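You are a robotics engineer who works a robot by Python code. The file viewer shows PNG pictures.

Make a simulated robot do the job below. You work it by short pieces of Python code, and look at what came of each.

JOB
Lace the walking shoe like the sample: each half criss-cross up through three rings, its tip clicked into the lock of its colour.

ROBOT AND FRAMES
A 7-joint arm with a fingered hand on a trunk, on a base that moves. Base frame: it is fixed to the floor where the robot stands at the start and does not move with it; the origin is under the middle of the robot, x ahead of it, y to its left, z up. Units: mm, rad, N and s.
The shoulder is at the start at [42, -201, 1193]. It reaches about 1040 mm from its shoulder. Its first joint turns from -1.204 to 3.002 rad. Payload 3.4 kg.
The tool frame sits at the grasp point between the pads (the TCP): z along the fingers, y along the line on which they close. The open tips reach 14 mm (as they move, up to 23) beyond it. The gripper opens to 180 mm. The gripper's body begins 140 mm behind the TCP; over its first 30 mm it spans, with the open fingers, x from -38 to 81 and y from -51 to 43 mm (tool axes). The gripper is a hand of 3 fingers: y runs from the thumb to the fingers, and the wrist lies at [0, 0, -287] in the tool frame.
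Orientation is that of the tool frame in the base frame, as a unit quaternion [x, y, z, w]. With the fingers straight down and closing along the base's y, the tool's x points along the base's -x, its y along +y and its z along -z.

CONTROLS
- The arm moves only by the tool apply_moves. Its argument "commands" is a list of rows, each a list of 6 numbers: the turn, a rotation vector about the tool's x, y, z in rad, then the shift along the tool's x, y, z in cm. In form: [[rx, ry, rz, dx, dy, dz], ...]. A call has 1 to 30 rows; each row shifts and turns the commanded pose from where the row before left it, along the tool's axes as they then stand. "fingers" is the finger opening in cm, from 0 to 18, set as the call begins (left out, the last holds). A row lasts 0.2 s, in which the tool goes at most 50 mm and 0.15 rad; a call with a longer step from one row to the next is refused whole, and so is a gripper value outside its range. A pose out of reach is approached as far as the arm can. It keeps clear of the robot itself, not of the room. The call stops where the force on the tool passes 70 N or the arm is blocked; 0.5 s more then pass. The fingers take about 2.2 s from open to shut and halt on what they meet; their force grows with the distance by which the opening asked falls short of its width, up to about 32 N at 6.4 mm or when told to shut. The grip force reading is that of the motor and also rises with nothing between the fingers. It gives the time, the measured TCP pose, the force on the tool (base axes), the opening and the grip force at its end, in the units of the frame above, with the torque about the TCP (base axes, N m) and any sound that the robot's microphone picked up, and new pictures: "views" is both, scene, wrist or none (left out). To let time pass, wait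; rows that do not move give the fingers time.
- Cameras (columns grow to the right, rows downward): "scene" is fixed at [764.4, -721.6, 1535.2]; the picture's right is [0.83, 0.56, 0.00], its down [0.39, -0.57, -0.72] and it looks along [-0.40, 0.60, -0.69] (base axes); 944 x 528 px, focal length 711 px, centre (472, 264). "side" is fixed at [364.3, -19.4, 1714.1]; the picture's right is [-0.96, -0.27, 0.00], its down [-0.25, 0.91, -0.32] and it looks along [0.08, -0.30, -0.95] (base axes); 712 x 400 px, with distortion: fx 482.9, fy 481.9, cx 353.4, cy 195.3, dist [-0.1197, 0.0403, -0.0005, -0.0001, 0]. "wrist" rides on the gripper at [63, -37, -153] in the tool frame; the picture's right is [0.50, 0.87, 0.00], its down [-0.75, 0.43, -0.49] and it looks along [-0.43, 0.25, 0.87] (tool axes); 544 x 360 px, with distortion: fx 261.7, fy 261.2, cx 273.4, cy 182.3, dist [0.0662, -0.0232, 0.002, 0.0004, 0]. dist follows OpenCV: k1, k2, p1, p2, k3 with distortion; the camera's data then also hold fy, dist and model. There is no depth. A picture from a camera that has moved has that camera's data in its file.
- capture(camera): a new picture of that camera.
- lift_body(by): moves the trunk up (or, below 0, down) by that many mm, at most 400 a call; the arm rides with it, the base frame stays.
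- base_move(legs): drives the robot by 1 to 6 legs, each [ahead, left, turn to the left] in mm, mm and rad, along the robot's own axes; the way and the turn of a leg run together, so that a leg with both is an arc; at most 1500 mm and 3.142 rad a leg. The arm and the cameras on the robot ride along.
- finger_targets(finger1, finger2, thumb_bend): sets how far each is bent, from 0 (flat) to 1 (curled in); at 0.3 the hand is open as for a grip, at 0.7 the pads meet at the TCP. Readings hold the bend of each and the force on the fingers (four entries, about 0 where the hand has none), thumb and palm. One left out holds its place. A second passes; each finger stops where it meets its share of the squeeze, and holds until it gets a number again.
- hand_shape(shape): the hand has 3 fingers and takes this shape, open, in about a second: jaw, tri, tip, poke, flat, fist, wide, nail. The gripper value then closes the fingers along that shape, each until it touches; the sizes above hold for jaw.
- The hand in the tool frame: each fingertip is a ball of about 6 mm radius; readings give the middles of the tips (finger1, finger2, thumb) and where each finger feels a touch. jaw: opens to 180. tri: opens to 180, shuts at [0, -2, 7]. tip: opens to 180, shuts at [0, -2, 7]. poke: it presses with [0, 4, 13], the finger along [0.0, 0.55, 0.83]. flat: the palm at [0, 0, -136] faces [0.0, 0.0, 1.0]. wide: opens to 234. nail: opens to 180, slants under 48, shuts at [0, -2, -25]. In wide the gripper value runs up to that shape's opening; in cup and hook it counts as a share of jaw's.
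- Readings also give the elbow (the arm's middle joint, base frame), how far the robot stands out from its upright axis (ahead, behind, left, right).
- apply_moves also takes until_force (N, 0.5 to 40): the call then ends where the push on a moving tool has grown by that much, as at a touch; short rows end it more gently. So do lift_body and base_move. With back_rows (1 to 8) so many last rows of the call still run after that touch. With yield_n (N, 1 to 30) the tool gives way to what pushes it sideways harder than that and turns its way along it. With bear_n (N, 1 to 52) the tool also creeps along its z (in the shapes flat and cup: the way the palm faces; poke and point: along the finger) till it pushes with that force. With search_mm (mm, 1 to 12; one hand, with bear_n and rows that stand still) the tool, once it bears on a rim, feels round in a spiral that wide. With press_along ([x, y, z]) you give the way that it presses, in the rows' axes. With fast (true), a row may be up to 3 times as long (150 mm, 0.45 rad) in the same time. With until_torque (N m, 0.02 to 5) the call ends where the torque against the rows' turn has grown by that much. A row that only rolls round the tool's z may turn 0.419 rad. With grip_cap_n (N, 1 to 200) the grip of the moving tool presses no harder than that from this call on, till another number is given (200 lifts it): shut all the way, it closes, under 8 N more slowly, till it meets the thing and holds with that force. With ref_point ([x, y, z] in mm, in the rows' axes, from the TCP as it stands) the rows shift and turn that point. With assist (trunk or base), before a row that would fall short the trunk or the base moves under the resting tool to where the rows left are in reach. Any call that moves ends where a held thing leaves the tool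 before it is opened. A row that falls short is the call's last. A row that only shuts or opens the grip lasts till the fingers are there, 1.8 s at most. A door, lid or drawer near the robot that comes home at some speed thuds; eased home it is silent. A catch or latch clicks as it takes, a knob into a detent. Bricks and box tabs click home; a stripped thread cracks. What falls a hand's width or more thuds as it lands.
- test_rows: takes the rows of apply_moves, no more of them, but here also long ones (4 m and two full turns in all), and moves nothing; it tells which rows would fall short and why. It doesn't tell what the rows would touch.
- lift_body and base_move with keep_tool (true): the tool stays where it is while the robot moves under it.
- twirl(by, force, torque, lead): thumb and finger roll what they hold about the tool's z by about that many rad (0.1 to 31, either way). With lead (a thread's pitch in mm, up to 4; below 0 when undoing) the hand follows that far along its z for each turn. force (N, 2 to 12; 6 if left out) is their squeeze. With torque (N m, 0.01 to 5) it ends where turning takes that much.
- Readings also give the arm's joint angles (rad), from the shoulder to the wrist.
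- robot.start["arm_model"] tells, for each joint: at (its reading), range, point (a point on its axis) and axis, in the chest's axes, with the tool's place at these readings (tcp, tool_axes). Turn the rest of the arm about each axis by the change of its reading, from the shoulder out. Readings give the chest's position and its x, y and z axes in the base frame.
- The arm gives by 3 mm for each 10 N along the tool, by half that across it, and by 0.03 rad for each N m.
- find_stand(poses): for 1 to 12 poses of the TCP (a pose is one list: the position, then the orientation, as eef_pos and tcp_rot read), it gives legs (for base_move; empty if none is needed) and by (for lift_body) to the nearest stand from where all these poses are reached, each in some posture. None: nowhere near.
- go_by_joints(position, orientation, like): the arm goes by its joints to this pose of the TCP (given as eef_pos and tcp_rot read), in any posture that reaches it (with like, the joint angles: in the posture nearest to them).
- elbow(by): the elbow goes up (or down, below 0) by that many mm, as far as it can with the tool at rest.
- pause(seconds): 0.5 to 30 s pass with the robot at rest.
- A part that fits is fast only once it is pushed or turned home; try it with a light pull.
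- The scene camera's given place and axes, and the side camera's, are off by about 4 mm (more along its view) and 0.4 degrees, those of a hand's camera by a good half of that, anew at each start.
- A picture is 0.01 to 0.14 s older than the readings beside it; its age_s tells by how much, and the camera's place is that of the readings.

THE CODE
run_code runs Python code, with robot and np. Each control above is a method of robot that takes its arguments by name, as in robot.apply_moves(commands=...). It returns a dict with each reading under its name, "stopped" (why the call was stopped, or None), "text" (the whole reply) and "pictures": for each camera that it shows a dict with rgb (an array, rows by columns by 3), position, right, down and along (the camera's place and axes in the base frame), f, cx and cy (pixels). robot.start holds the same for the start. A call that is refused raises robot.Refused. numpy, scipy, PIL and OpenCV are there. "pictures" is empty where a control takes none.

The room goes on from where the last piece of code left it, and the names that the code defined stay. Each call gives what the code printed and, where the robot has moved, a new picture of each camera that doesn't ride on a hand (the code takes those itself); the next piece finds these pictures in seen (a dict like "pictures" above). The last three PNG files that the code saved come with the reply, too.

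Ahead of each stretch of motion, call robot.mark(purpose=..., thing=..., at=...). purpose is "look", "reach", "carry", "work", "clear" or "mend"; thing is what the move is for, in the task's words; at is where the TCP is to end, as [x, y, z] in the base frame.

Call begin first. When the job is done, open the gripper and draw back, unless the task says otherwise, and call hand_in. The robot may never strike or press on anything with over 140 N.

Request:
begin()

```text
The code runs in /workdir/runs/start0.
clock: 0.0
eef_pos: [317.0, -445.2, 1123.8]
tcp_rot: [-0.001, 1.0, 0.001, 0.0]
force: [0.3, -0.3, 0.5]
ft_torque: [0.01, 0.0, -0.03]
grip_width: 180.1
gripper_force: 0.0
shape: jaw
bend: [0.3, 0.3, 0.3]
finger forces: [0.0, 0.0, 0.1, 0.0, 0.0, 0.0]
fingertips: [[82.6, 47.3, 7.3], [-83.2, 48.3, 6.8], [-0.2, -95.8, 6.9]]
joint angles: [0.784, 1.721, -0.188, 1.929, -1.258, 2.016, 1.93]
elbow: [28.6, -579.8, 1251.2]
trunk travel left (down, up): [-300.0, 242.0]
robot x, y, heading: [-2.2, 2.4, 0.0]
stands out: [409.0, 256.0, 236.0, 661.0]
chest position: [23.7, -5.9, 1194.2]
chest axes: [[0.9973, 0.0004, -0.0735], [0.0, 1.0, 0.0061], [0.0735, -0.0061, 0.9973]]
at 0 s; pictures: scene, side
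```

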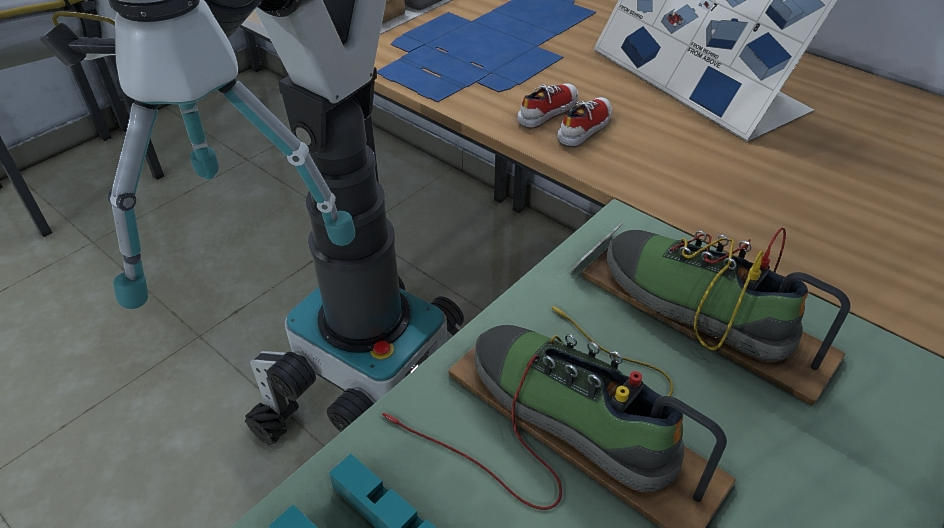

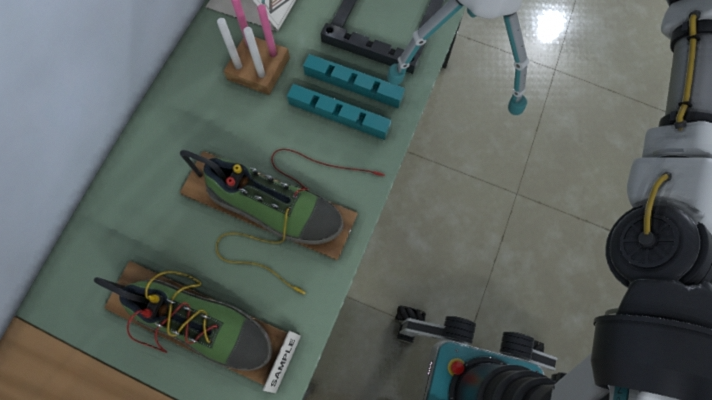

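```python
from PIL import Image
import cv2, os
print(robot.start.keys())
print(robot.start['arm_model'])
print(os.getcwd(), os.listdir('.'))
for k,p in robot.start['pictures'].items():
    print(k,{a:b for a,b in p.items() if a!='rgb'})
def crop(p,box,s,name):
    im=Image.fromarray(p['rgb'] if isinstance(p,dict) else p).crop(box)
    im=im.resize((int(im.width*s),int(im.height*s)),Image.BICUBIC); im.save(name)
P0=robot.start['pictures']
crop(P0['scene'],(440,280,740,528),4,'a.png')
crop(P0['scene'],(570,190,870,410),4,'b.png')
crop(P0['side'],(80,120,400,400),4,'c.png')
```

```text
dict_keys(['stopped', 'text', 'clock', 'eef_pos', 'tcp_rot', 'force', 'ft_torque', 'grip_width', 'gripper_force', 'shape', 'bend', 'finger forces', 'fingertips', 'joint angles', 'elbow', 'trunk travel left (down, up)', 'robot x, y, heading', 'stands out', 'chest position', 'chest axes', 'pictures', 'arm_model'])
{'at': [0.78383, 1.72124, -0.1878, 1.92824, -1.25908, 2.01673, 1.93033], 'range': [[-1.15192, 2.96706], [-0.40143, 2.56563], [-2.56563, 2.56563], [0.03491, 2.51327], [-2.86234, 2.86234], [-2.00713, 2.00713], [-3.00197, 3.00197]], 'point': [[18.1, -118.8, 1.2], [18.0, -193.7, 1.7], [5.8, -307.7, 14.6], [3.6, -574.7, 62.9], [101.8, -568.0, 128.2], [274.2, -428.0, 244.0], [278.3, -428.6, 189.2]], 'axis': [[-0.0004, -1.0, 0.0061], [-0.7071, -0.004, -0.7071], [-0.1064, -0.988, 0.112], [-0.5548, 0.1524, 0.8179], [0.8102, 0.3224, 0.4895], [-0.3501, 0.936, -0.037], [0.0747, -0.0115, -0.9971]], 'slides': [False, False, False, False, False, False, False], 'tcp': [295.7, -431.3, -42.4], 'tool_axes': [[-0.9972, -0.0001, -0.0747], [0.0007, 0.9999, -0.0115], [0.0747, -0.0115, -0.9971]]}
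/workdir/runs/start0 ['now.json', '.link', '.new', '.mark', '.shown', 'printed.txt', 'pics']
scene {'position': array([ 764.4, -721.6, 1535.2]), 'right': array([0.8279, 0.5609, 0.    ]), 'down': array([ 0.3895, -0.5749, -0.7196]), 'along': array([-0.4036,  0.5957, -0.6944]), 'f': 711.3, 'cx': 472.0, 'cy': 264.0, 'age_s': 0.065}
wrist {'position': array([ 254.4, -480.5, 1276.7]), 'right': array([-4.991e-01,  8.666e-01,  1.000e-04]), 'down': array([0.7539, 0.4341, 0.4932]), 'along': array([ 0.4274,  0.2462, -0.8699]), 'f': 261.7, 'cx': 273.4, 'cy': 182.3, 'fy': 261.2, 'dist': array([ 0.0662, -0.0232,  0.002 ,  0.0004,  0.    ]), 'model': 'radial', 'age_s': 0.026}
side {'position': array([ 364.3,  -19.4, 1714.1]), 'right': array([-0.9636, -0.2674,  0.    ]), 'down': array([-0.2537,  0.9144, -0.3156]), 'along': array([ 0.0844, -0.3041, -0.9489]), 'f': 482.9, 'cx': 353.4, 'cy': 195.3, 'fy': 481.9, 'dist': array([-1.197e-01,  4.030e-02, -5.000e-04, -1.000e-04,  0.000e+00]), 'model': 'radial', 'age_s': 0.055}
at 0 s; pictures: a.png, b.png, c.png
```

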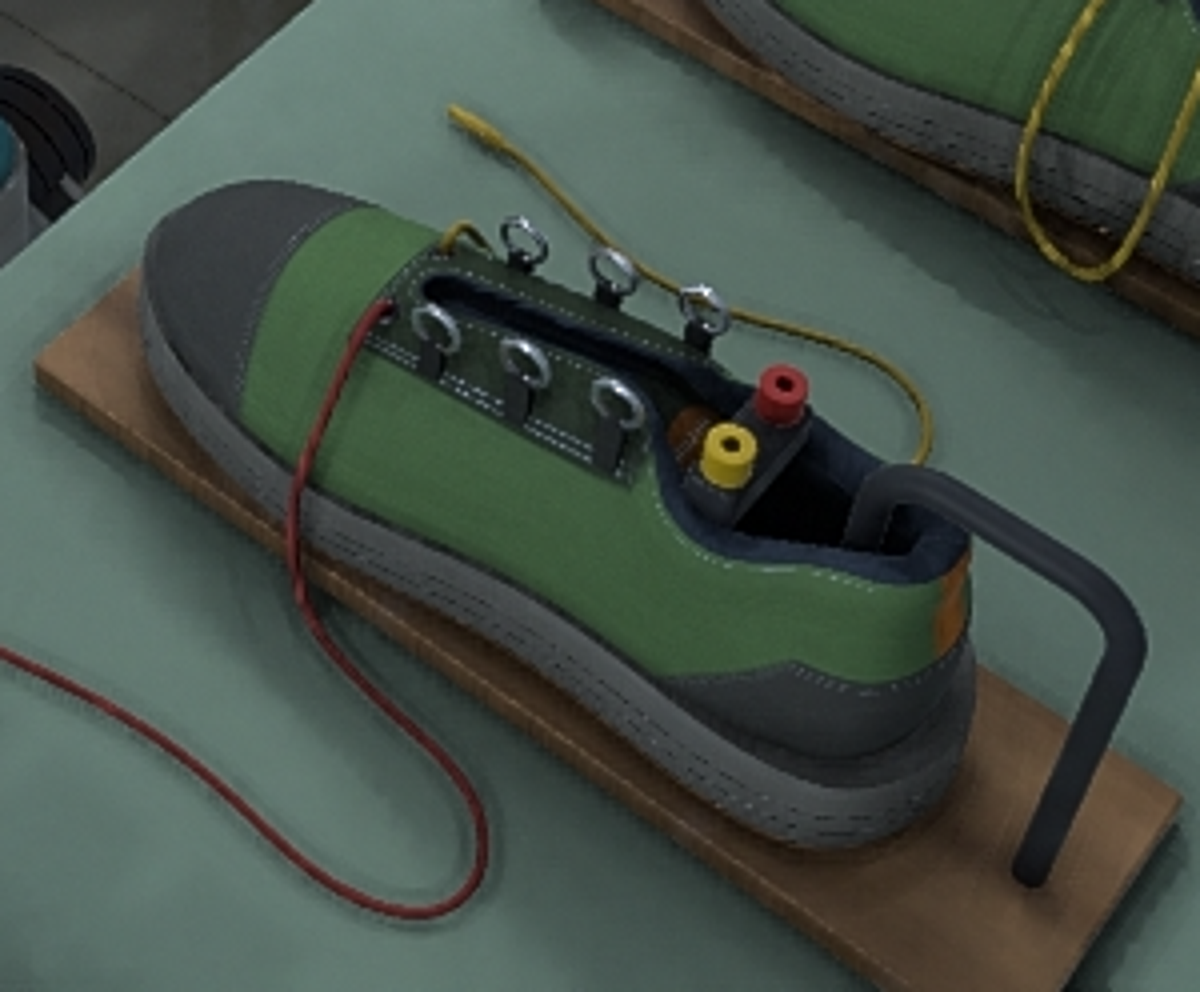

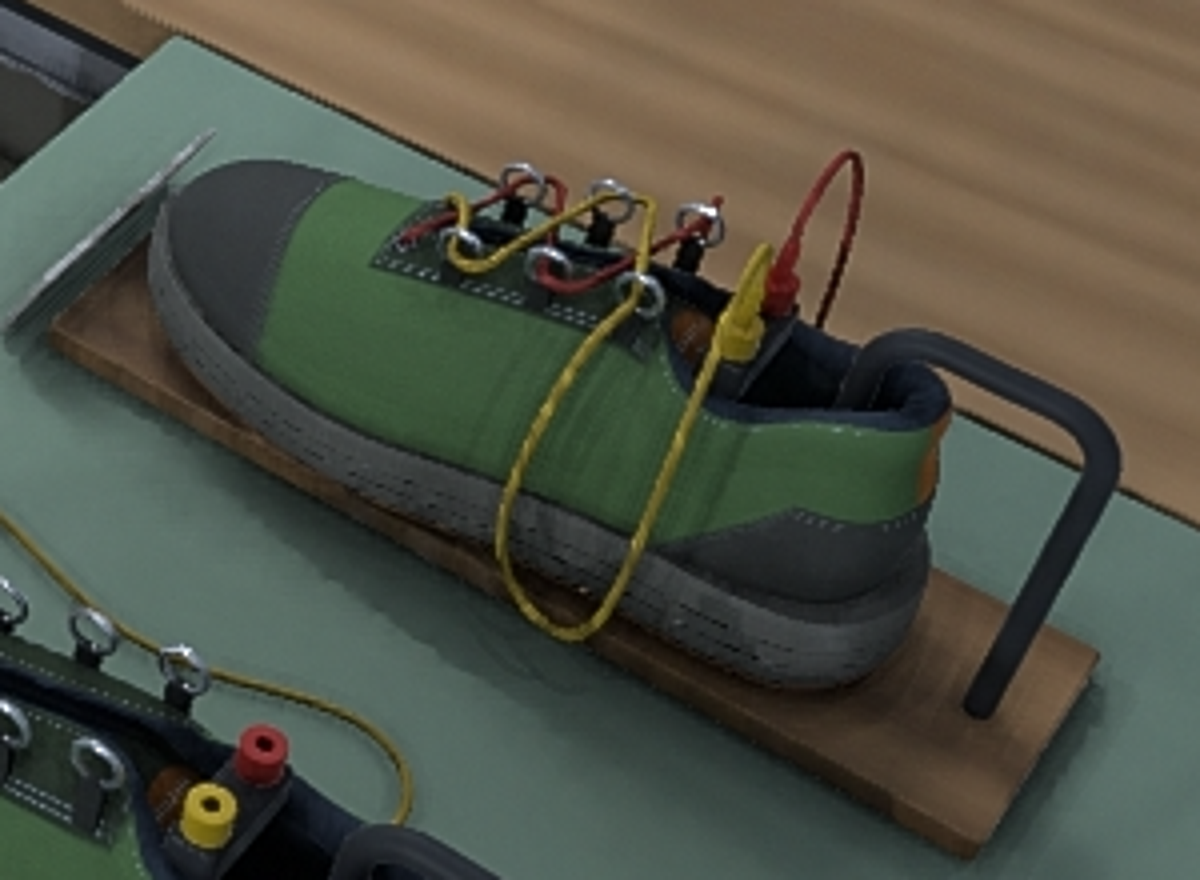

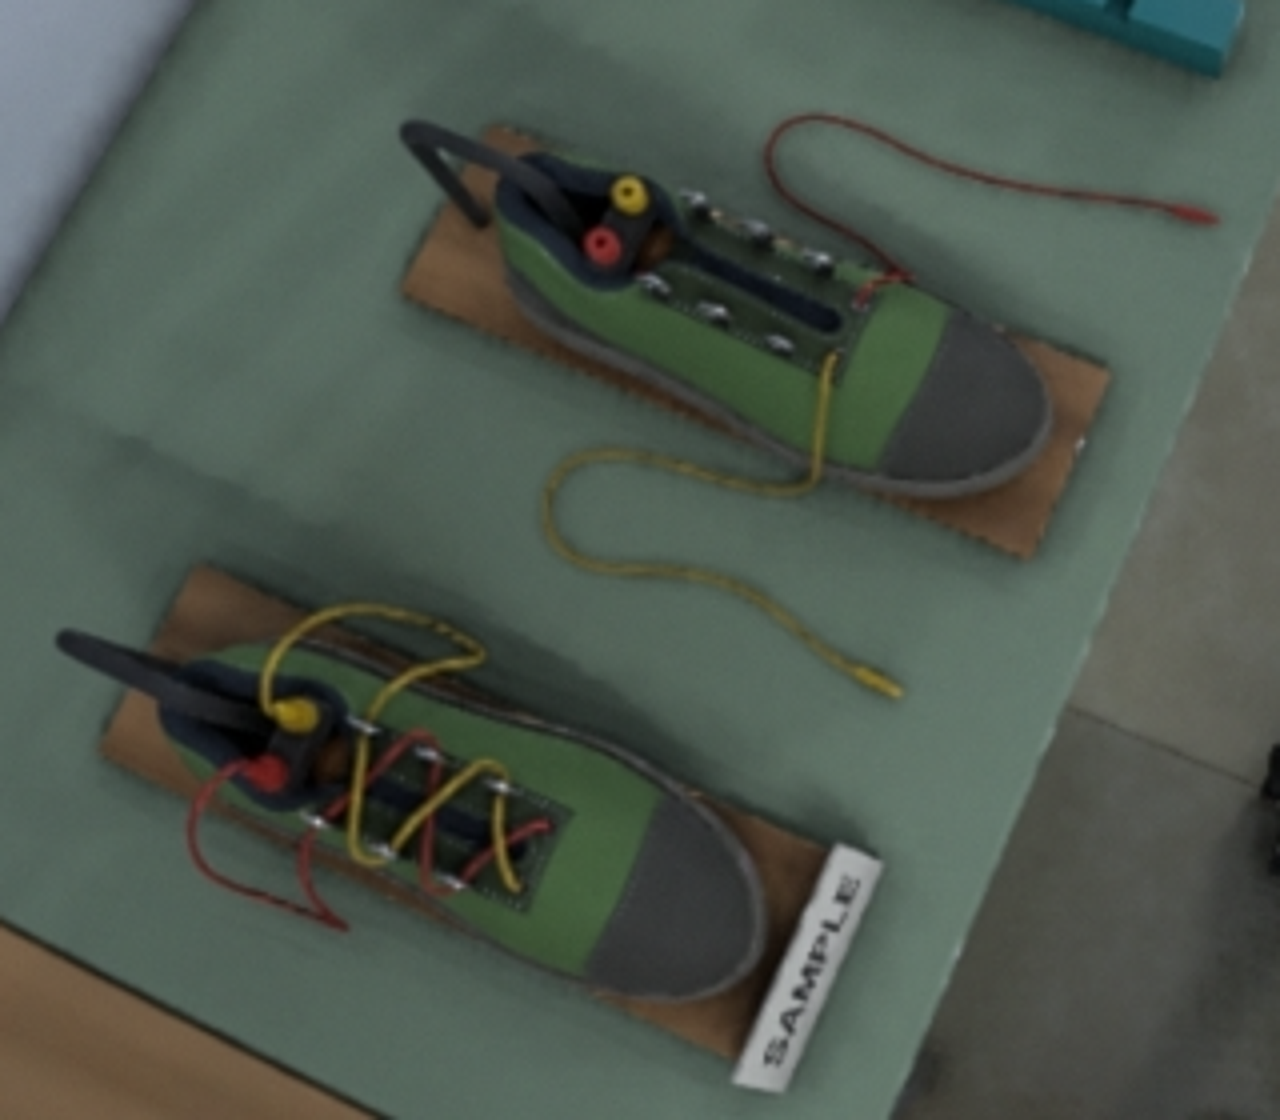

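```python
def avg(cam,n=6):
    ps=[robot.capture(camera=cam) for i in range(n)]
    ps=[p['pictures'][cam] for p in ps]
    q=dict(ps[-1]); q['rgb']=np.clip(np.mean([p['rgb'].astype(float) for p in ps],0),0,255).astype(np.uint8)
    return q
S0=avg('scene',8); D0=avg('side',8); W0=avg('wrist',2)
def crop(p,box,s,name,gain=1.0,grid=None):
    from PIL import ImageDraw
    a=(p['rgb'] if isinstance(p,dict) else p)
    a=np.clip(a.astype(float)*gain,0,255).astype(np.uint8)
    im=Image.fromarray(a).crop(box)
    im=im.resize((int(im.width*s),int(im.height*s)),Image.BICUBIC)
    if grid:
        d=ImageDraw.Draw(im)
        for x in range((box[0]//grid+1)*grid,box[2],grid):
            X=(x-box[0]+.5)*s; d.line([(X,0),(X,8)],fill=(255,255,0)); d.text((X+2,8),str(x),fill=(255,255,0))
        for y in range((box[1]//grid+1)*grid,box[3],grid):
            Y=(y-box[1]+.5)*s; d.line([(0,Y),(8,Y)],fill=(255,255,0)); d.text((10,Y-5),str(y),fill=(255,255,0))
    if name: im.save(name)
    return im
crop(S0,(520,295,670,425),8,'a.png',1.4,10)
crop(S0,(660,215,810,335),8,'b.png',1.4,10)
crop(D0,(120,260,240,360),10,'c.png',1.4,10)
```

```text
at 0 s; pictures: a.png, b.png, c.png
```

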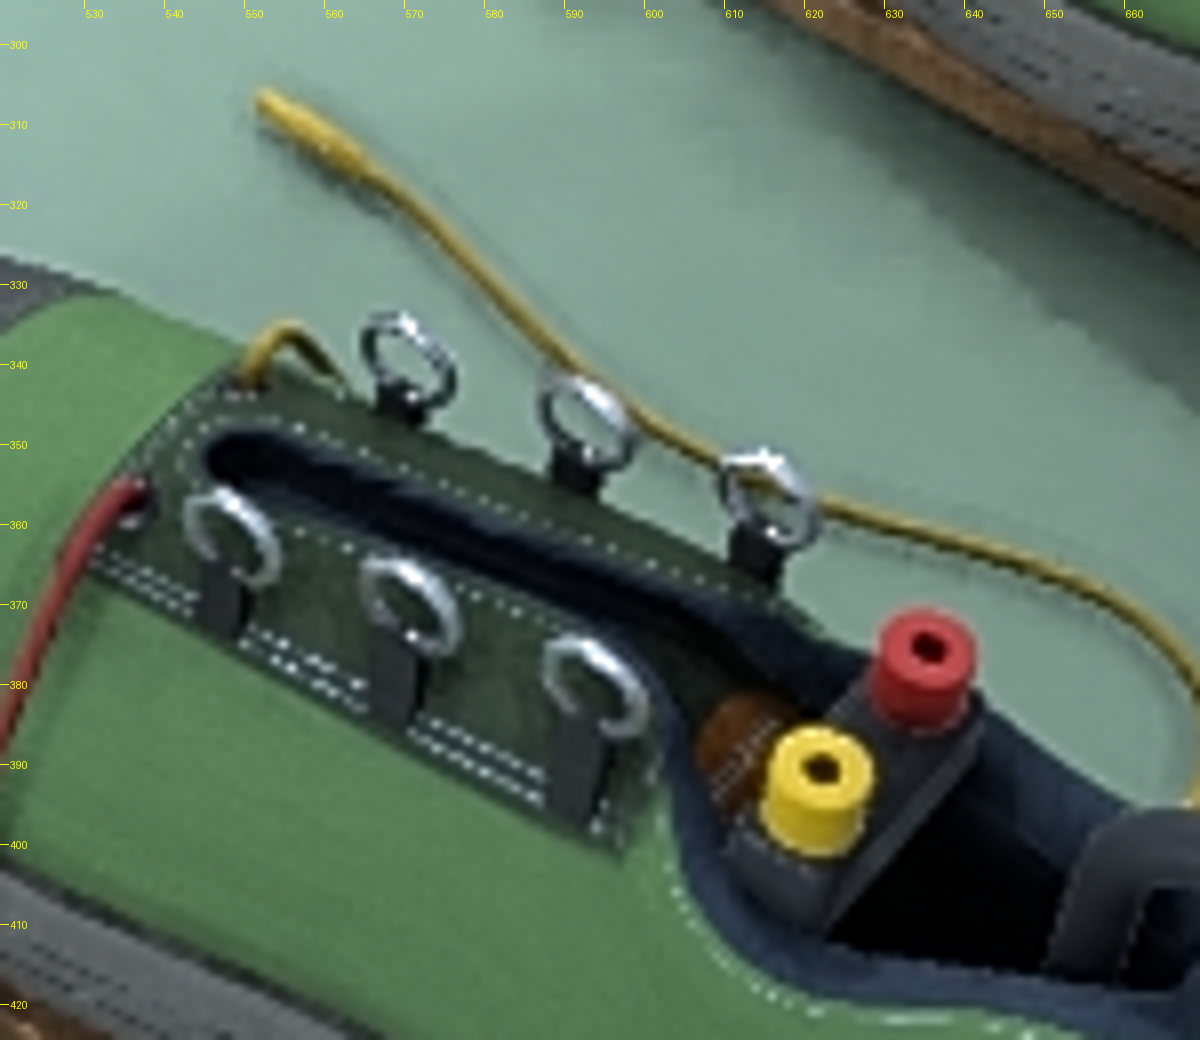

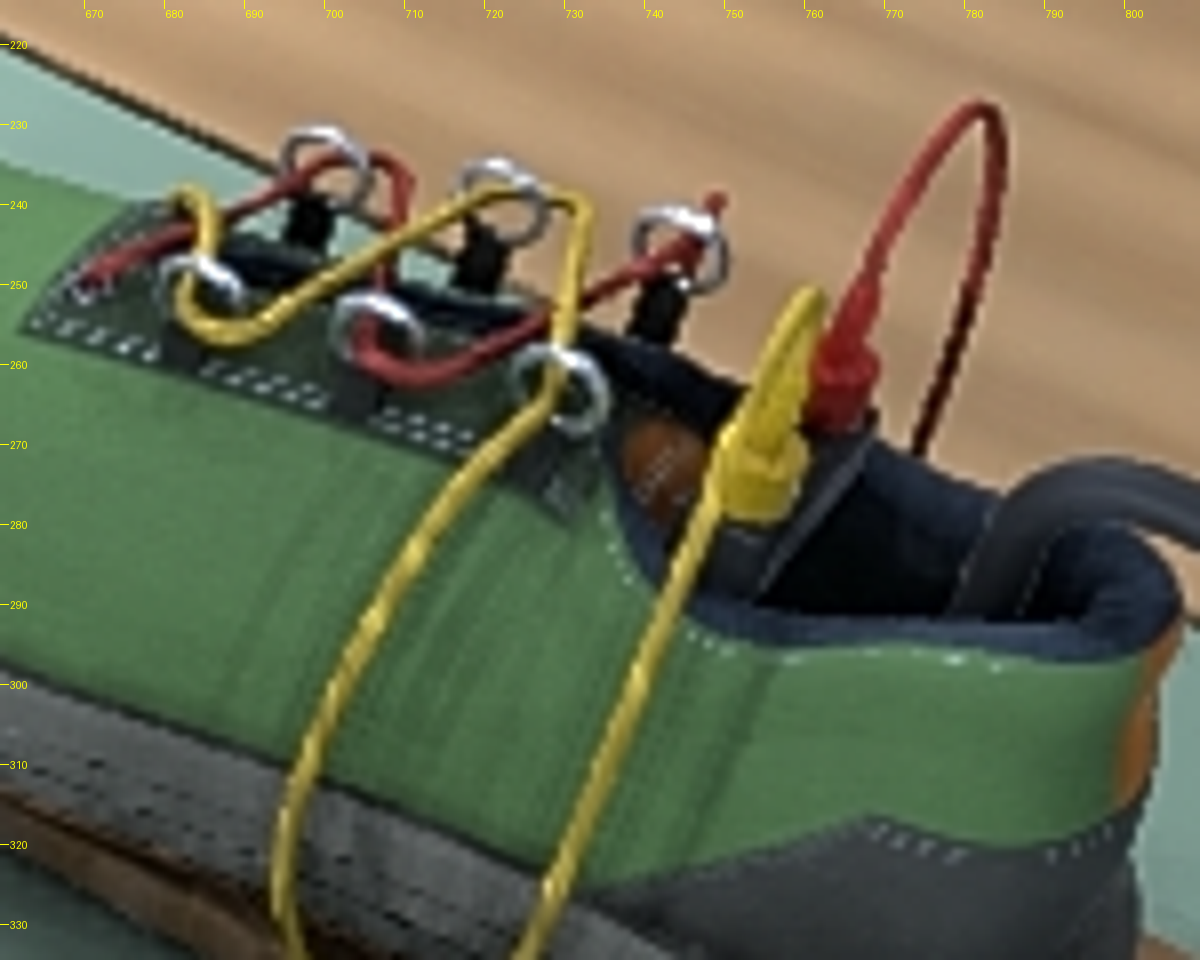

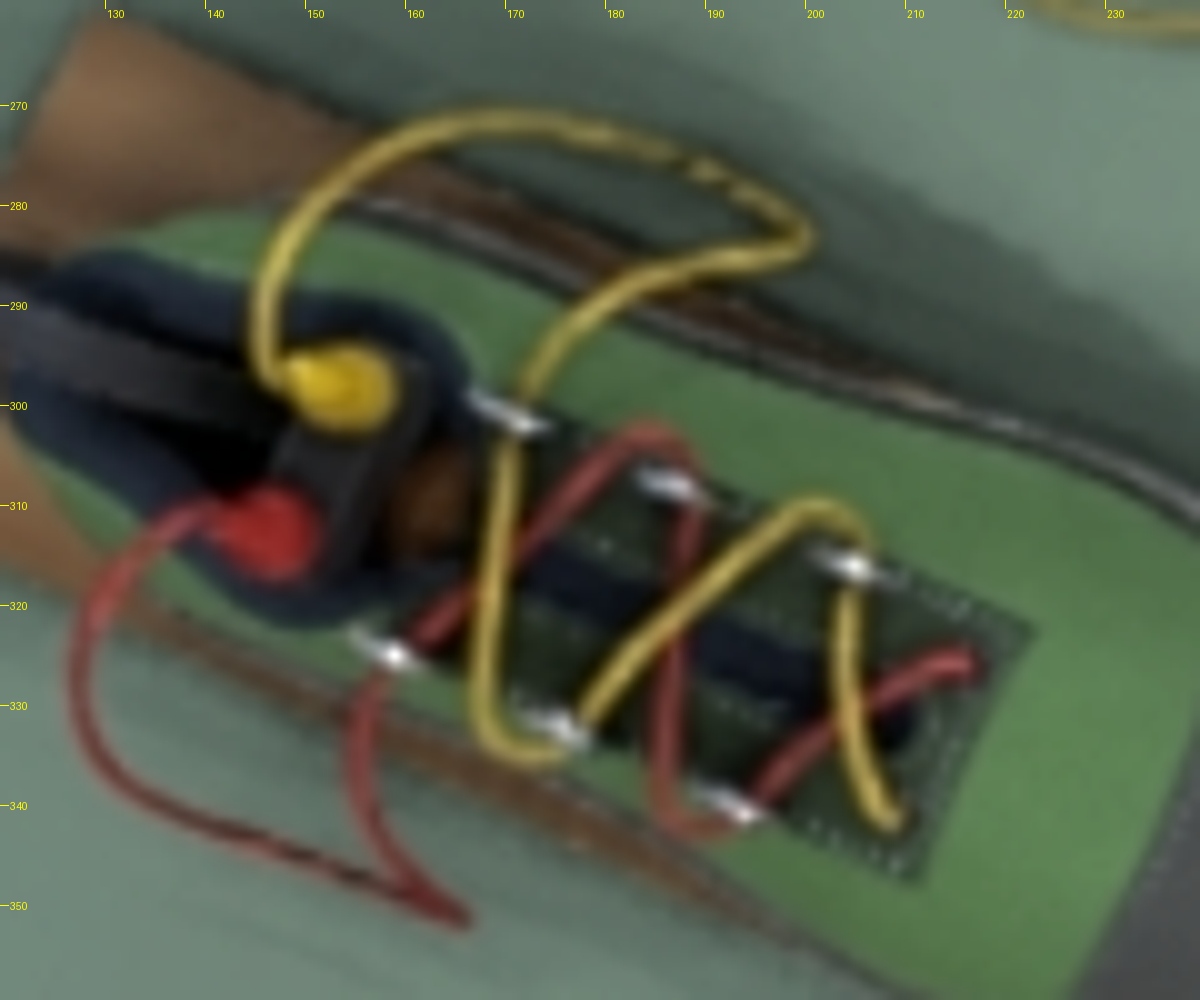

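```python
crop(D0,(210,150,320,245),11,'a.png',1.4,10)
i1=crop(S0,(372,402,422,442),12,None,1.3,10); i2=crop(D0,(350,155,400,195),12,None,1.3,10)
i3=crop(S0,(540,295,590,335),12,None,1.3,10); i4=crop(D0,(270,268,320,308),12,None,1.3,10)
def tile(ims,cols,name):
    w=max(i.width for i in ims);h=max(i.height for i in ims); rows=(len(ims)+cols-1)//cols
    o=Image.new('RGB',(w*cols,h*rows))
    for k,i in enumerate(ims): o.paste(i,((k%cols)*w,(k//cols)*h))
    o.save(name)
tile([i1,i2,i3,i4],2,'b.png')
crop(W0,(0,0,544,360),2,'c.png')
```

```text
at 0 s; pictures: a.png, b.png, c.png
```

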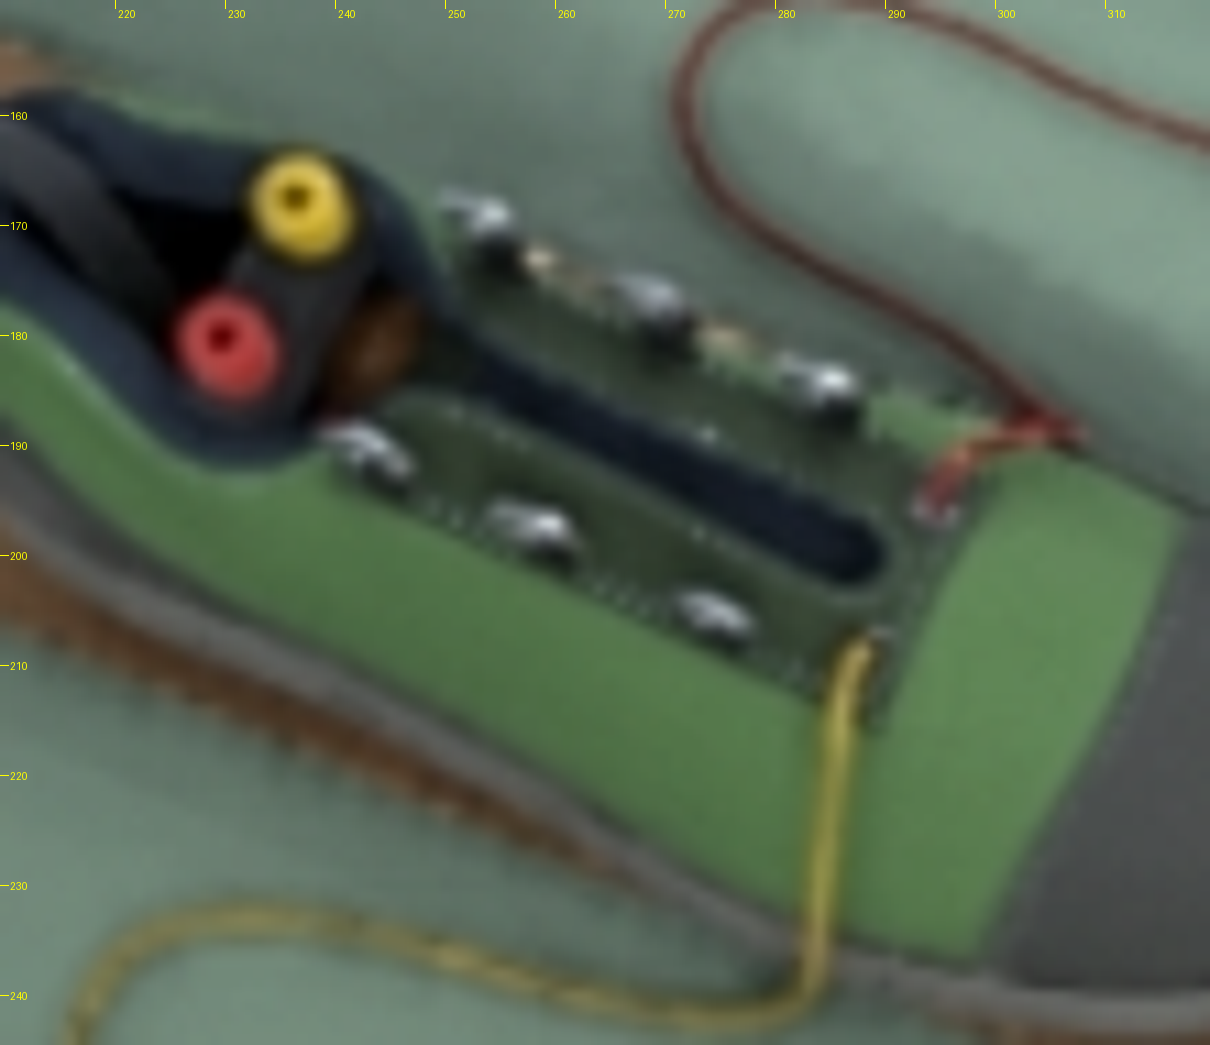

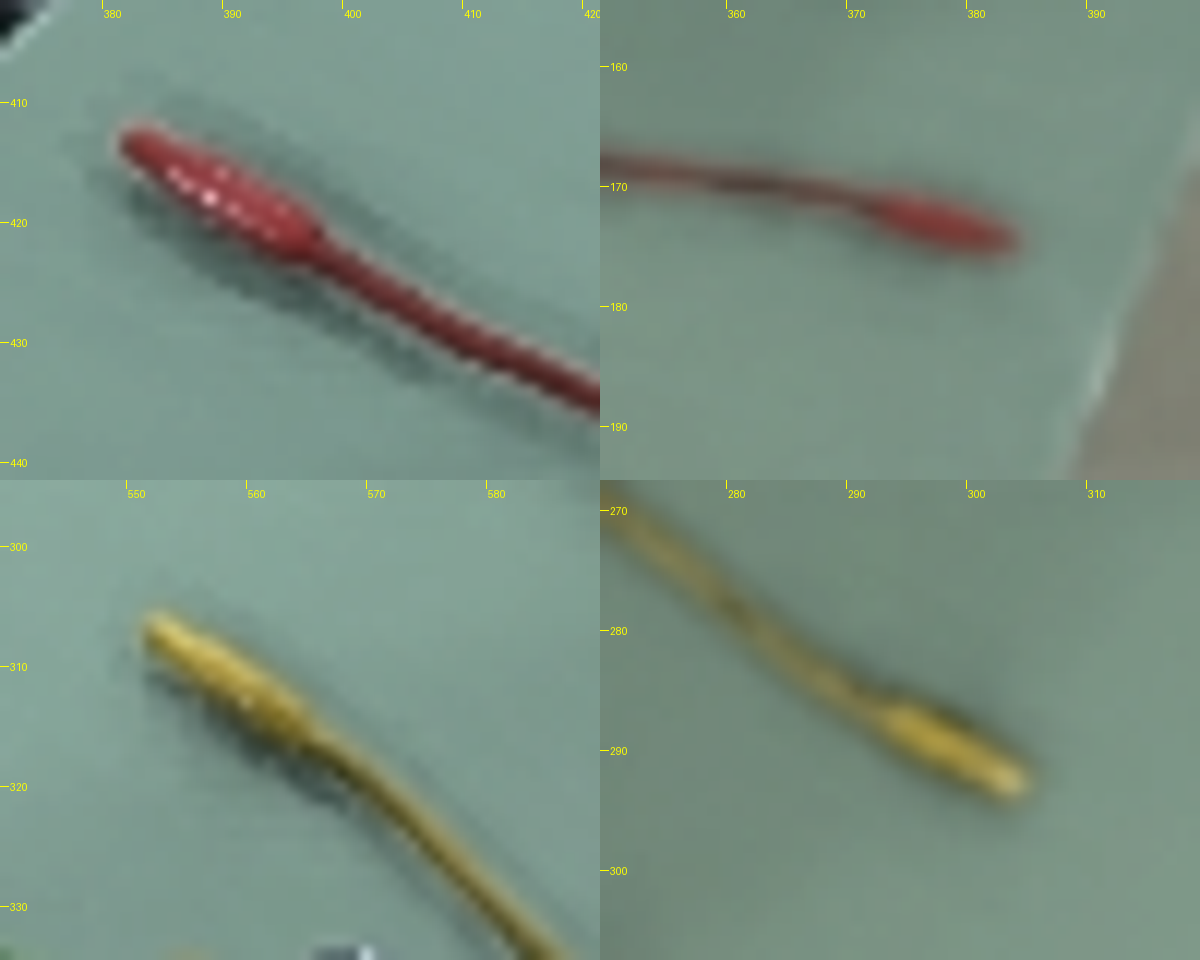

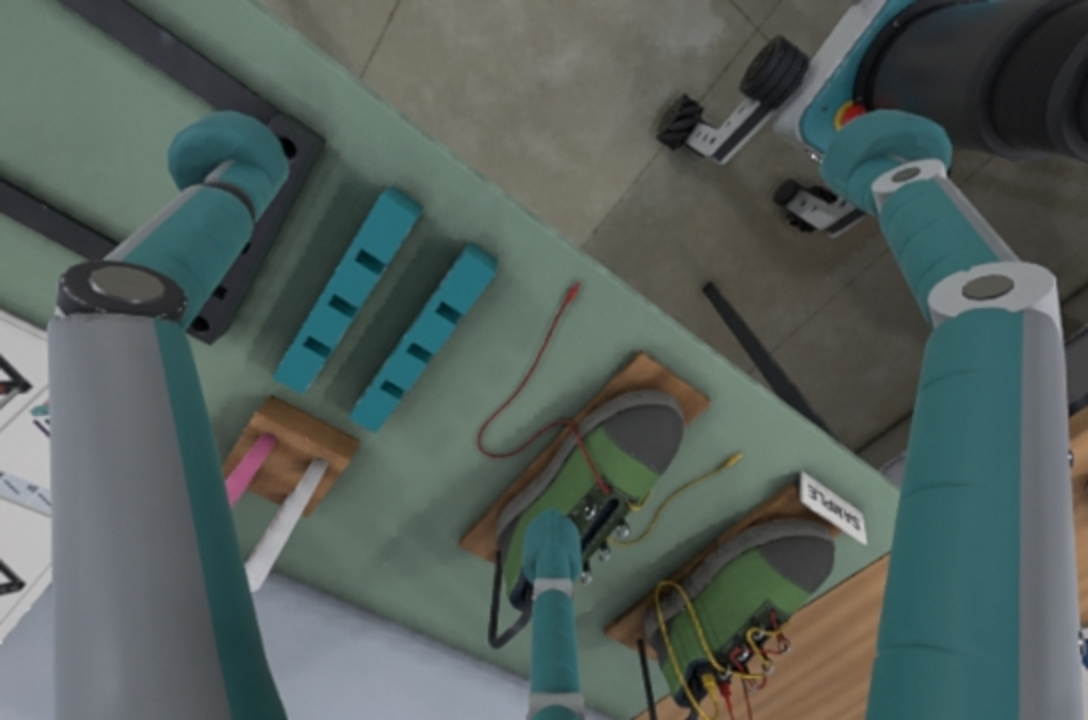

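```python
from scipy.spatial.transform import Rotation as Rot
from scipy.optimize import least_squares
np.set_printoptions(precision=2,suppress=True,linewidth=160)
def KD(p):
    K=np.array([[p['f'],0,p['cx']],[0,p.get('fy',p['f']),p['cy']],[0,0,1.]])
    return K,np.array(p.get('dist',np.zeros(5)),float)
def RC(p):
    M=np.array([p['right'],p['down'],p['along']],float)
    U,_,V=np.linalg.svd(M); return U@V
def ray(p,uv):
    K,d=KD(p)
    x=cv2.undistortPointsIter(np.array([[uv]],float),K,d,None,None,(3,50,1e-9))[0,0]
    v=RC(p).T@np.array([x[0],x[1],1.]); return np.array(p['position'],float),v/np.linalg.norm(v)
def proj(p,X):
    K,d=KD(p); X=np.atleast_2d(np.array(X,float))
    Xc=(X-p['position'])@RC(p).T
    r=cv2.projectPoints(Xc,np.zeros(3),np.zeros(3),K,d)[0][:,0]
    return r if len(r)>1 else r[0]
def tri(obs):
    A=np.zeros((3,3));b=np.zeros(3)
    for p,uv in obs:
        o,v=ray(p,uv); M=np.eye(3)-np.outer(v,v); A+=M;b+=M@o
    X=np.linalg.solve(A,b)
    return X,[proj(p,X)-uv for p,uv in obs]
def onz(p,uv,z):
    o,v=ray(p,uv); return o+v*(z-o[2])/v[2]
pts={'Ylock':((622.2,390.5),(236.3,167.5)),'Rlock':((635.4,375.4),(229.6,180.1)),
'R1':((548.4,361.8),(284.3,184.8)),'R2':((570.9,370.3),(268.8,177)),'R3':((593.9,380.3),(253.4,169.5)),
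'L1':((570.5,339.7),(274.5,205.3)),'L2':((592.8,347.5),(258.3,197.5)),'L3':((615.6,356.8),(243,190.3)),
'redtip':((381.8,412.8),(384.3,174.8)),'redtail':((397.3,421.8),(372.5,172)),
'yeltip':((551.7,306.5),(305,293.2)),'yeltail':((565.2,315.8),(293.3,287.3)),
'redroot':((536.3,357.5),(294.5,196)),'yelroot':((550.3,342.3),(288.5,207.7))}
G={}
for k,(a,b) in pts.items():
    X,r=tri([(S0,a),(D0,b)]); G[k]=X; print(k,X,r)
print(np.linalg.norm(G['redtip']-G['redtail']),np.linalg.norm(G['yeltip']-G['yeltail']))
for k in G: print(k,proj(W0,G[k])*2)
```

```text
Ylock [ 646.92 -267.22  925.31] [array([ 0.96, -0.01]), array([ 0.56, -0.07])]
Rlock [ 650.12 -241.61  925.46] [array([ 1.  , -0.02]), array([ 0.6 , -0.07])]
R1 [ 558.7  -264.55  907.48] [array([0.98, 0.03]), array([ 0.6 , -0.12])]
R2 [ 587.66 -268.11  917.15] [array([0.82, 0.01]), array([ 0.49, -0.09])]
R3 [ 616.35 -271.82  924.97] [array([0.89, 0.  ]), array([ 0.52, -0.08])]
L1 [ 563.65 -223.22  908.05] [array([0.62, 0.01]), array([ 0.4 , -0.07])]
L2 [ 592.93 -226.78  917.73] [array([ 0.86, -0.  ]), array([ 0.54, -0.09])]
L3 [ 621.27 -230.18  924.72] [array([ 0.73, -0.01]), array([ 0.45, -0.06])]
redtip [ 395.76 -370.81  803.42] [array([1.13, 0.15]), array([ 0.65, -0.22])]
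redtail [ 419.91 -370.33  803.85] [array([1.45, 0.17]), array([ 0.83, -0.27])]
yeltip [ 479.85 -101.06  802.92] [array([0.87, 0.02]), array([ 0.63, -0.14])]
yeltail [ 504.09 -105.74  803.03] [array([1.07, 0.01]), array([ 0.76, -0.16])]
redroot [ 538.43 -254.33  890.17] [array([0.97, 0.04]), array([ 0.6 , -0.13])]
yelroot [ 541.6  -229.1   894.39] [array([0.53, 0.01]), array([ 0.34, -0.07])]
24.160588389189446 24.685924447951525
Ylock [535.66 581.09]
Rlock [556.28 591.77]
R1 [583.63 511.71]
R2 [565.23 537.09]
R3 [547.01 560.53]
L1 [616.98 531.13]
L2 [598.64 556.1 ]
L3 [580.96 578.06]
redtip [572.49 281.59]
redtail [560.   302.39]
yeltip [736.91 453.36]
yeltail [719.97 466.04]
redroot [602.39 489.15]
yelroot [622.73 504.12]
at 0 s; pictures: none, as the robot has not moved
```

```python
crop(S0,(30,0,380,330),3.4,'a.png',1.3,20)
crop(D0,(370,0,550,130),6.5,'b.png',1.3,10)
i1=crop(S0,(100,240,170,320),8,None,1.3,10); i2=crop(S0,(300,180,370,260),8,None,1.3,10); i3=crop(S0,(170,110,240,190),8,None,1.3,10)
tile([i1,i2,i3],3,'c.png')
def pose(r): return np.array(r['eef_pos'],float),Rot.from_quat(r['tcp_rot']).as_matrix()
p,R=pose(robot.start)
for t in robot.start['fingertips']:
    X=p+R@np.array(t); print(X,proj(S0,X),proj(D0,X),proj(W0,X)*2,(X-S0['position'])@S0['along'])
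print(robot.start['text'])
```

```text
[ 234.31 -398.05 1116.59] [209.49 170.92] [513.64 107.25] [835.93 158.52] 697.3640792226216
[ 400.1  -396.72 1117.1 ] [337.42 232.65] [399.89  79.5 ] [546.52 524.84] 630.8919571288259
[ 317.39 -540.99 1116.71] [141.61 292.51] [474.11  14.88] [249.84 161.16] 578.6052602340797
clock: 0.0
eef_pos: [317.0, -445.2, 1123.8]
tcp_rot: [-0.001, 1.0, 0.001, 0.0]
force: [0.3, -0.3, 0.5]
ft_torque: [0.01, 0.0, -0.03]
grip_width: 180.1
gripper_force: 0.0
shape: jaw
bend: [0.3, 0.3, 0.3]
finger forces: [0.0, 0.0, 0.1, 0.0, 0.0, 0.0]
fingertips: [[82.6, 47.3, 7.3], [-83.2, 48.3, 6.8], [-0.2, -95.8, 6.9]]
joint angles: [0.784, 1.721, -0.188, 1.929, -1.258, 2.016, 1.93]
elbow: [28.6, -579.8, 1251.2]
trunk travel left (down, up): [-300.0, 242.0]
robot x, y, heading: [-2.2, 2.4, 0.0]
stands out: [409.0, 256.0, 236.0, 661.0]
chest position: [23.7, -5.9, 1194.2]
chest axes: [[0.9973, 0.0004, -0.0735], [0.0, 1.0, 0.0061], [0.0735, -0.0061, 0.9973]]
at 0 s; pictures: a.png, b.png, c.png
```

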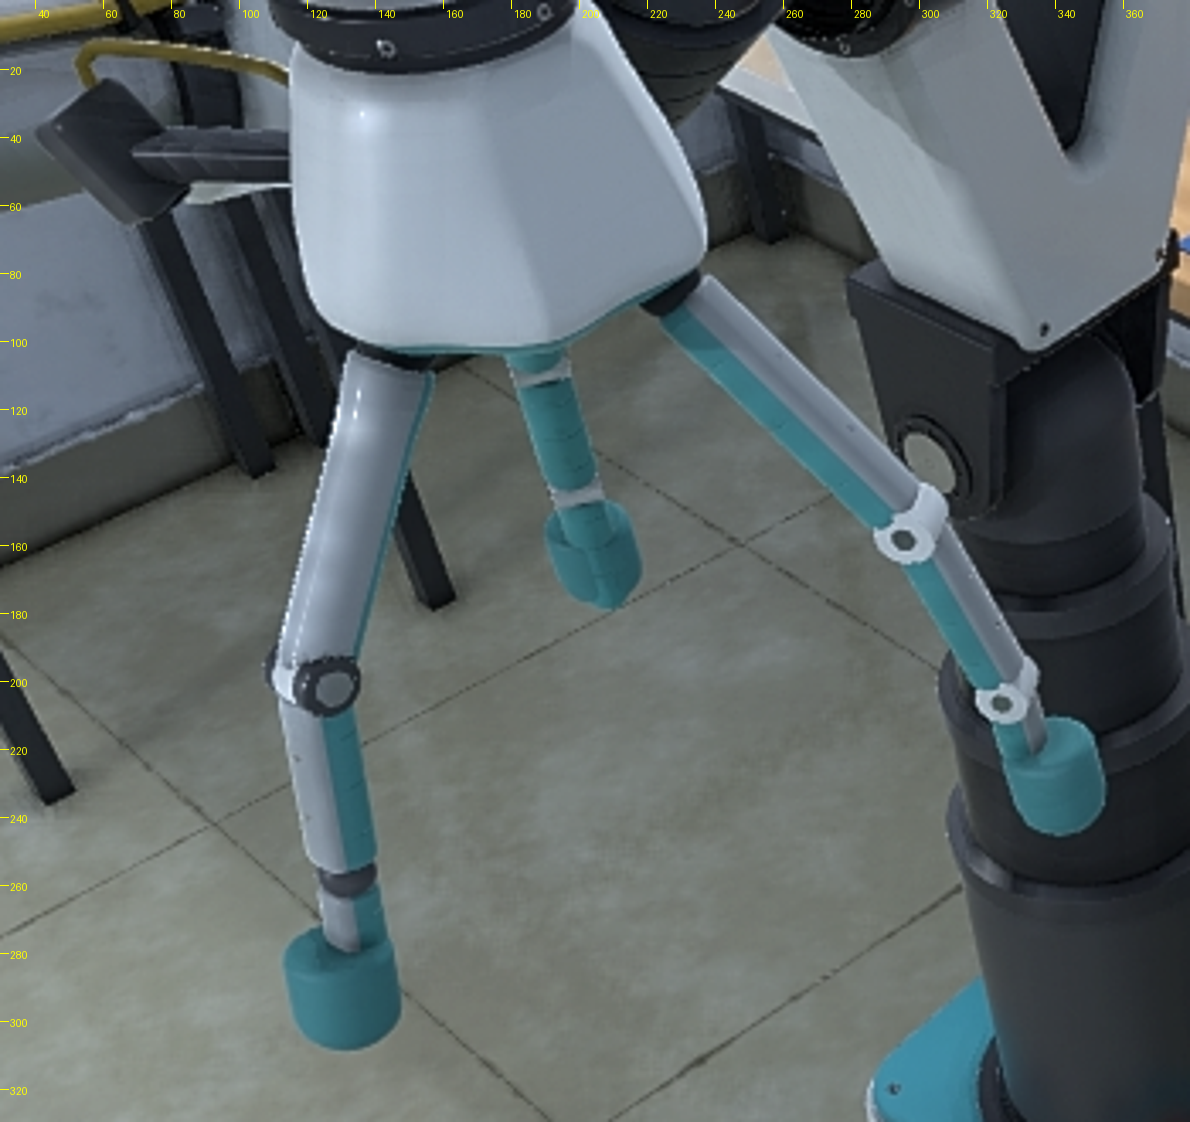

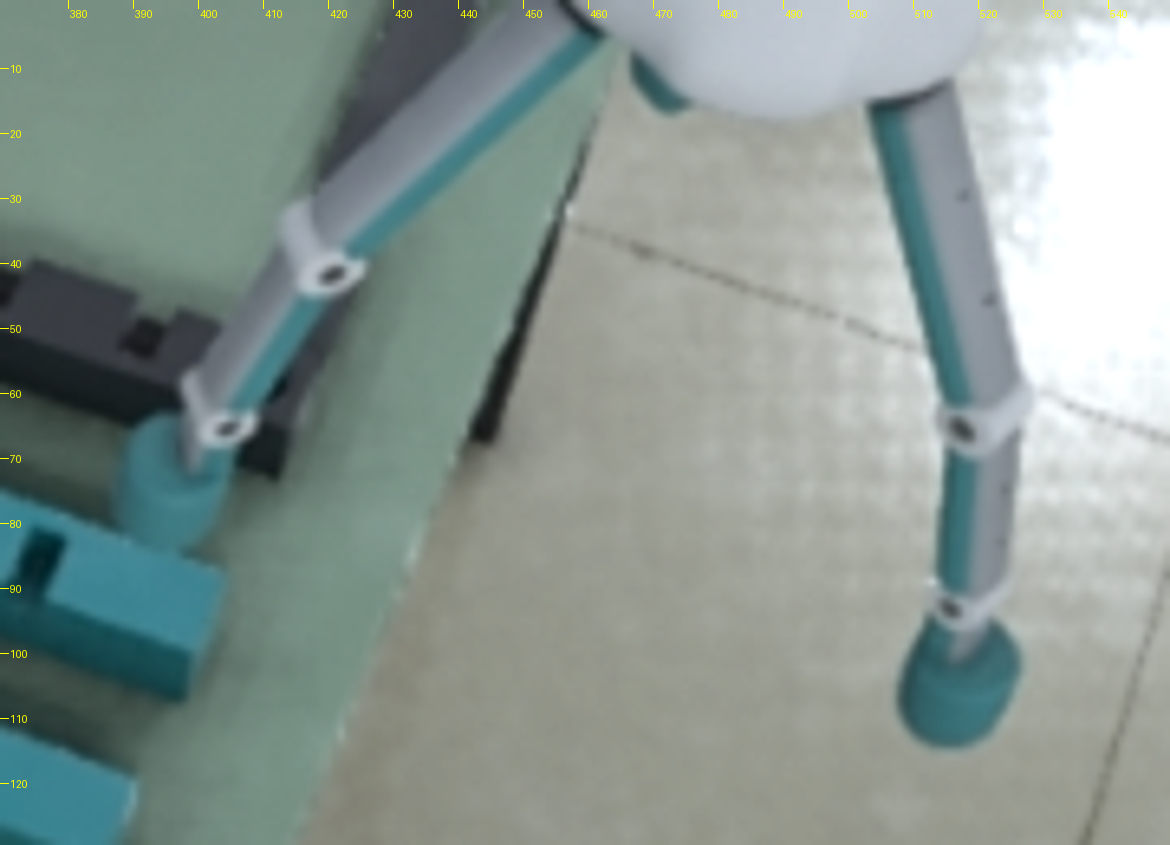

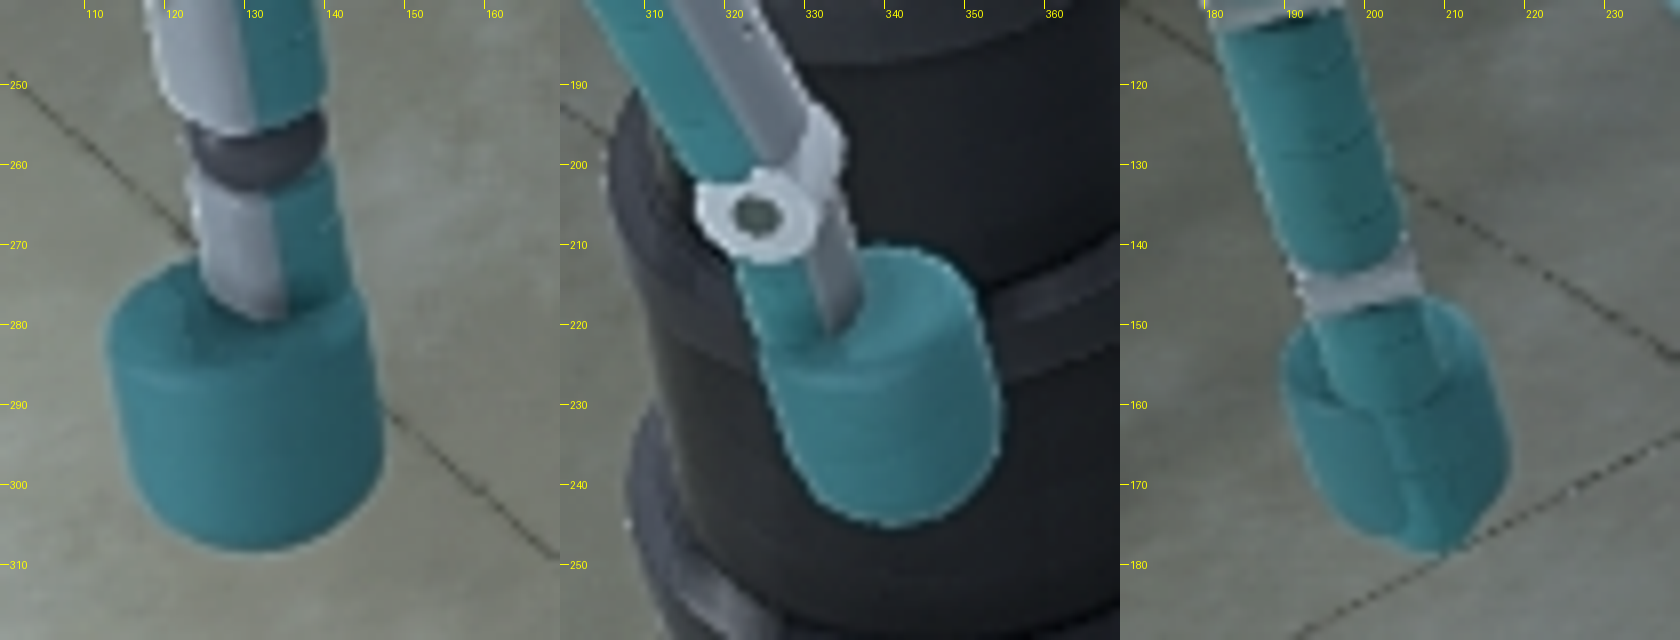

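```python
import json, pickle
U=(G['R3']+G['L3']-G['R1']-G['L1']); U[2]=0; U/=np.linalg.norm(U); V=np.array([-U[1],U[0],0]); Z=np.array([0,0,1.])
print('U',U,np.degrees(np.arctan2(U[1],U[0])))
last=robot.start
def Rtip(az,lean=0.,sgn=-1,roll=0.):
    # tool whose sgn*y points to azimuth az (deg); lean>0 leans the hand back over the lace
    t=np.array([np.cos(np.radians(az)),np.sin(np.radians(az)),0]); y=sgn*t; z=-Z; x=np.cross(y,z)
    R=np.column_stack([x,y,z])
    ax=np.cross(z,t)
    return Rot.from_rotvec(t*np.radians(roll)).as_matrix()@Rot.from_rotvec(ax*np.radians(lean)).as_matrix()@R
def rows_for(p,R,way,step=40.,rot=0.14):
    rows=[]
    for w in way:
        q,Q=np.array(w[0],float),w[1]; st=w[2] if len(w)>2 else step
        rv=Rot.from_matrix(R.T@Q).as_rotvec()
        n=int(max(1,np.ceil(np.linalg.norm(q-p)/st),np.ceil(np.linalg.norm(rv)/rot)))
        d=(q-p)/n; dR=Rot.from_rotvec(rv/n).as_matrix()
        for i in range(n):
            rows.append([*(rv/n),*(R.T@d/10)]); R=R@dR
        p=q;R=Q
    return [[float(x) for x in r] for r in rows]
red=[(536,356),(528,365),(521,385),(515,405),(513,420),(517,435),(530,450),(548,466),(559,482),(560,497),(552,507),(540,508),(525,502),(508,490),(490,473),(470,458),(445,446),(420,435),(397,422)]
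L=[onz(S0,uv,802) for uv in red[5:]]
print(L[0],L[4],'red length on table',sum(np.linalg.norm(a-b) for a,b in zip(L,L[1:])),'+',np.linalg.norm(L[0]-G['redroot']))
p,R=pose(last)
way=[((416,-370,900),Rtip(180)),((416,-370,815),Rtip(180))]
def test(way,p0=None):
    p,R=pose(last)
    rows=rows_for(p,R,way,step=1000,rot=1.5)
    r=robot.test_rows(commands=rows); print(r['text'] if isinstance(r,dict) else r); return r
r=test(way)
print(r.keys())
```

```text
U [ 0.99 -0.12  0.  ] -7.042467627095873
[ 546.66 -304.87  802.  ] [ 627.55 -345.75  802.  ] red length on table 322.90874393409365 + 101.96489812113505
would fall short: row 2, 3 (row 2: joint 2, 7 at its end (1 is at the shoulder); short by 19.0 mm and 0.122 rad; another posture of the arm reaches the last pose; with assist the robot looks for a place from which the rows are in reach)
fingertips at the last pose, as now bent (base frame): [[465.0, -286.0, 809.0], [464.0, -452.0, 810.0], [320.0, -369.0, 809.0]]
dict_keys(['stopped', 'text', 'would fall short', 'fingertips at the last pose, as now bent (base frame)', 'pictures'])
at 0 s; pictures: scene, side
```

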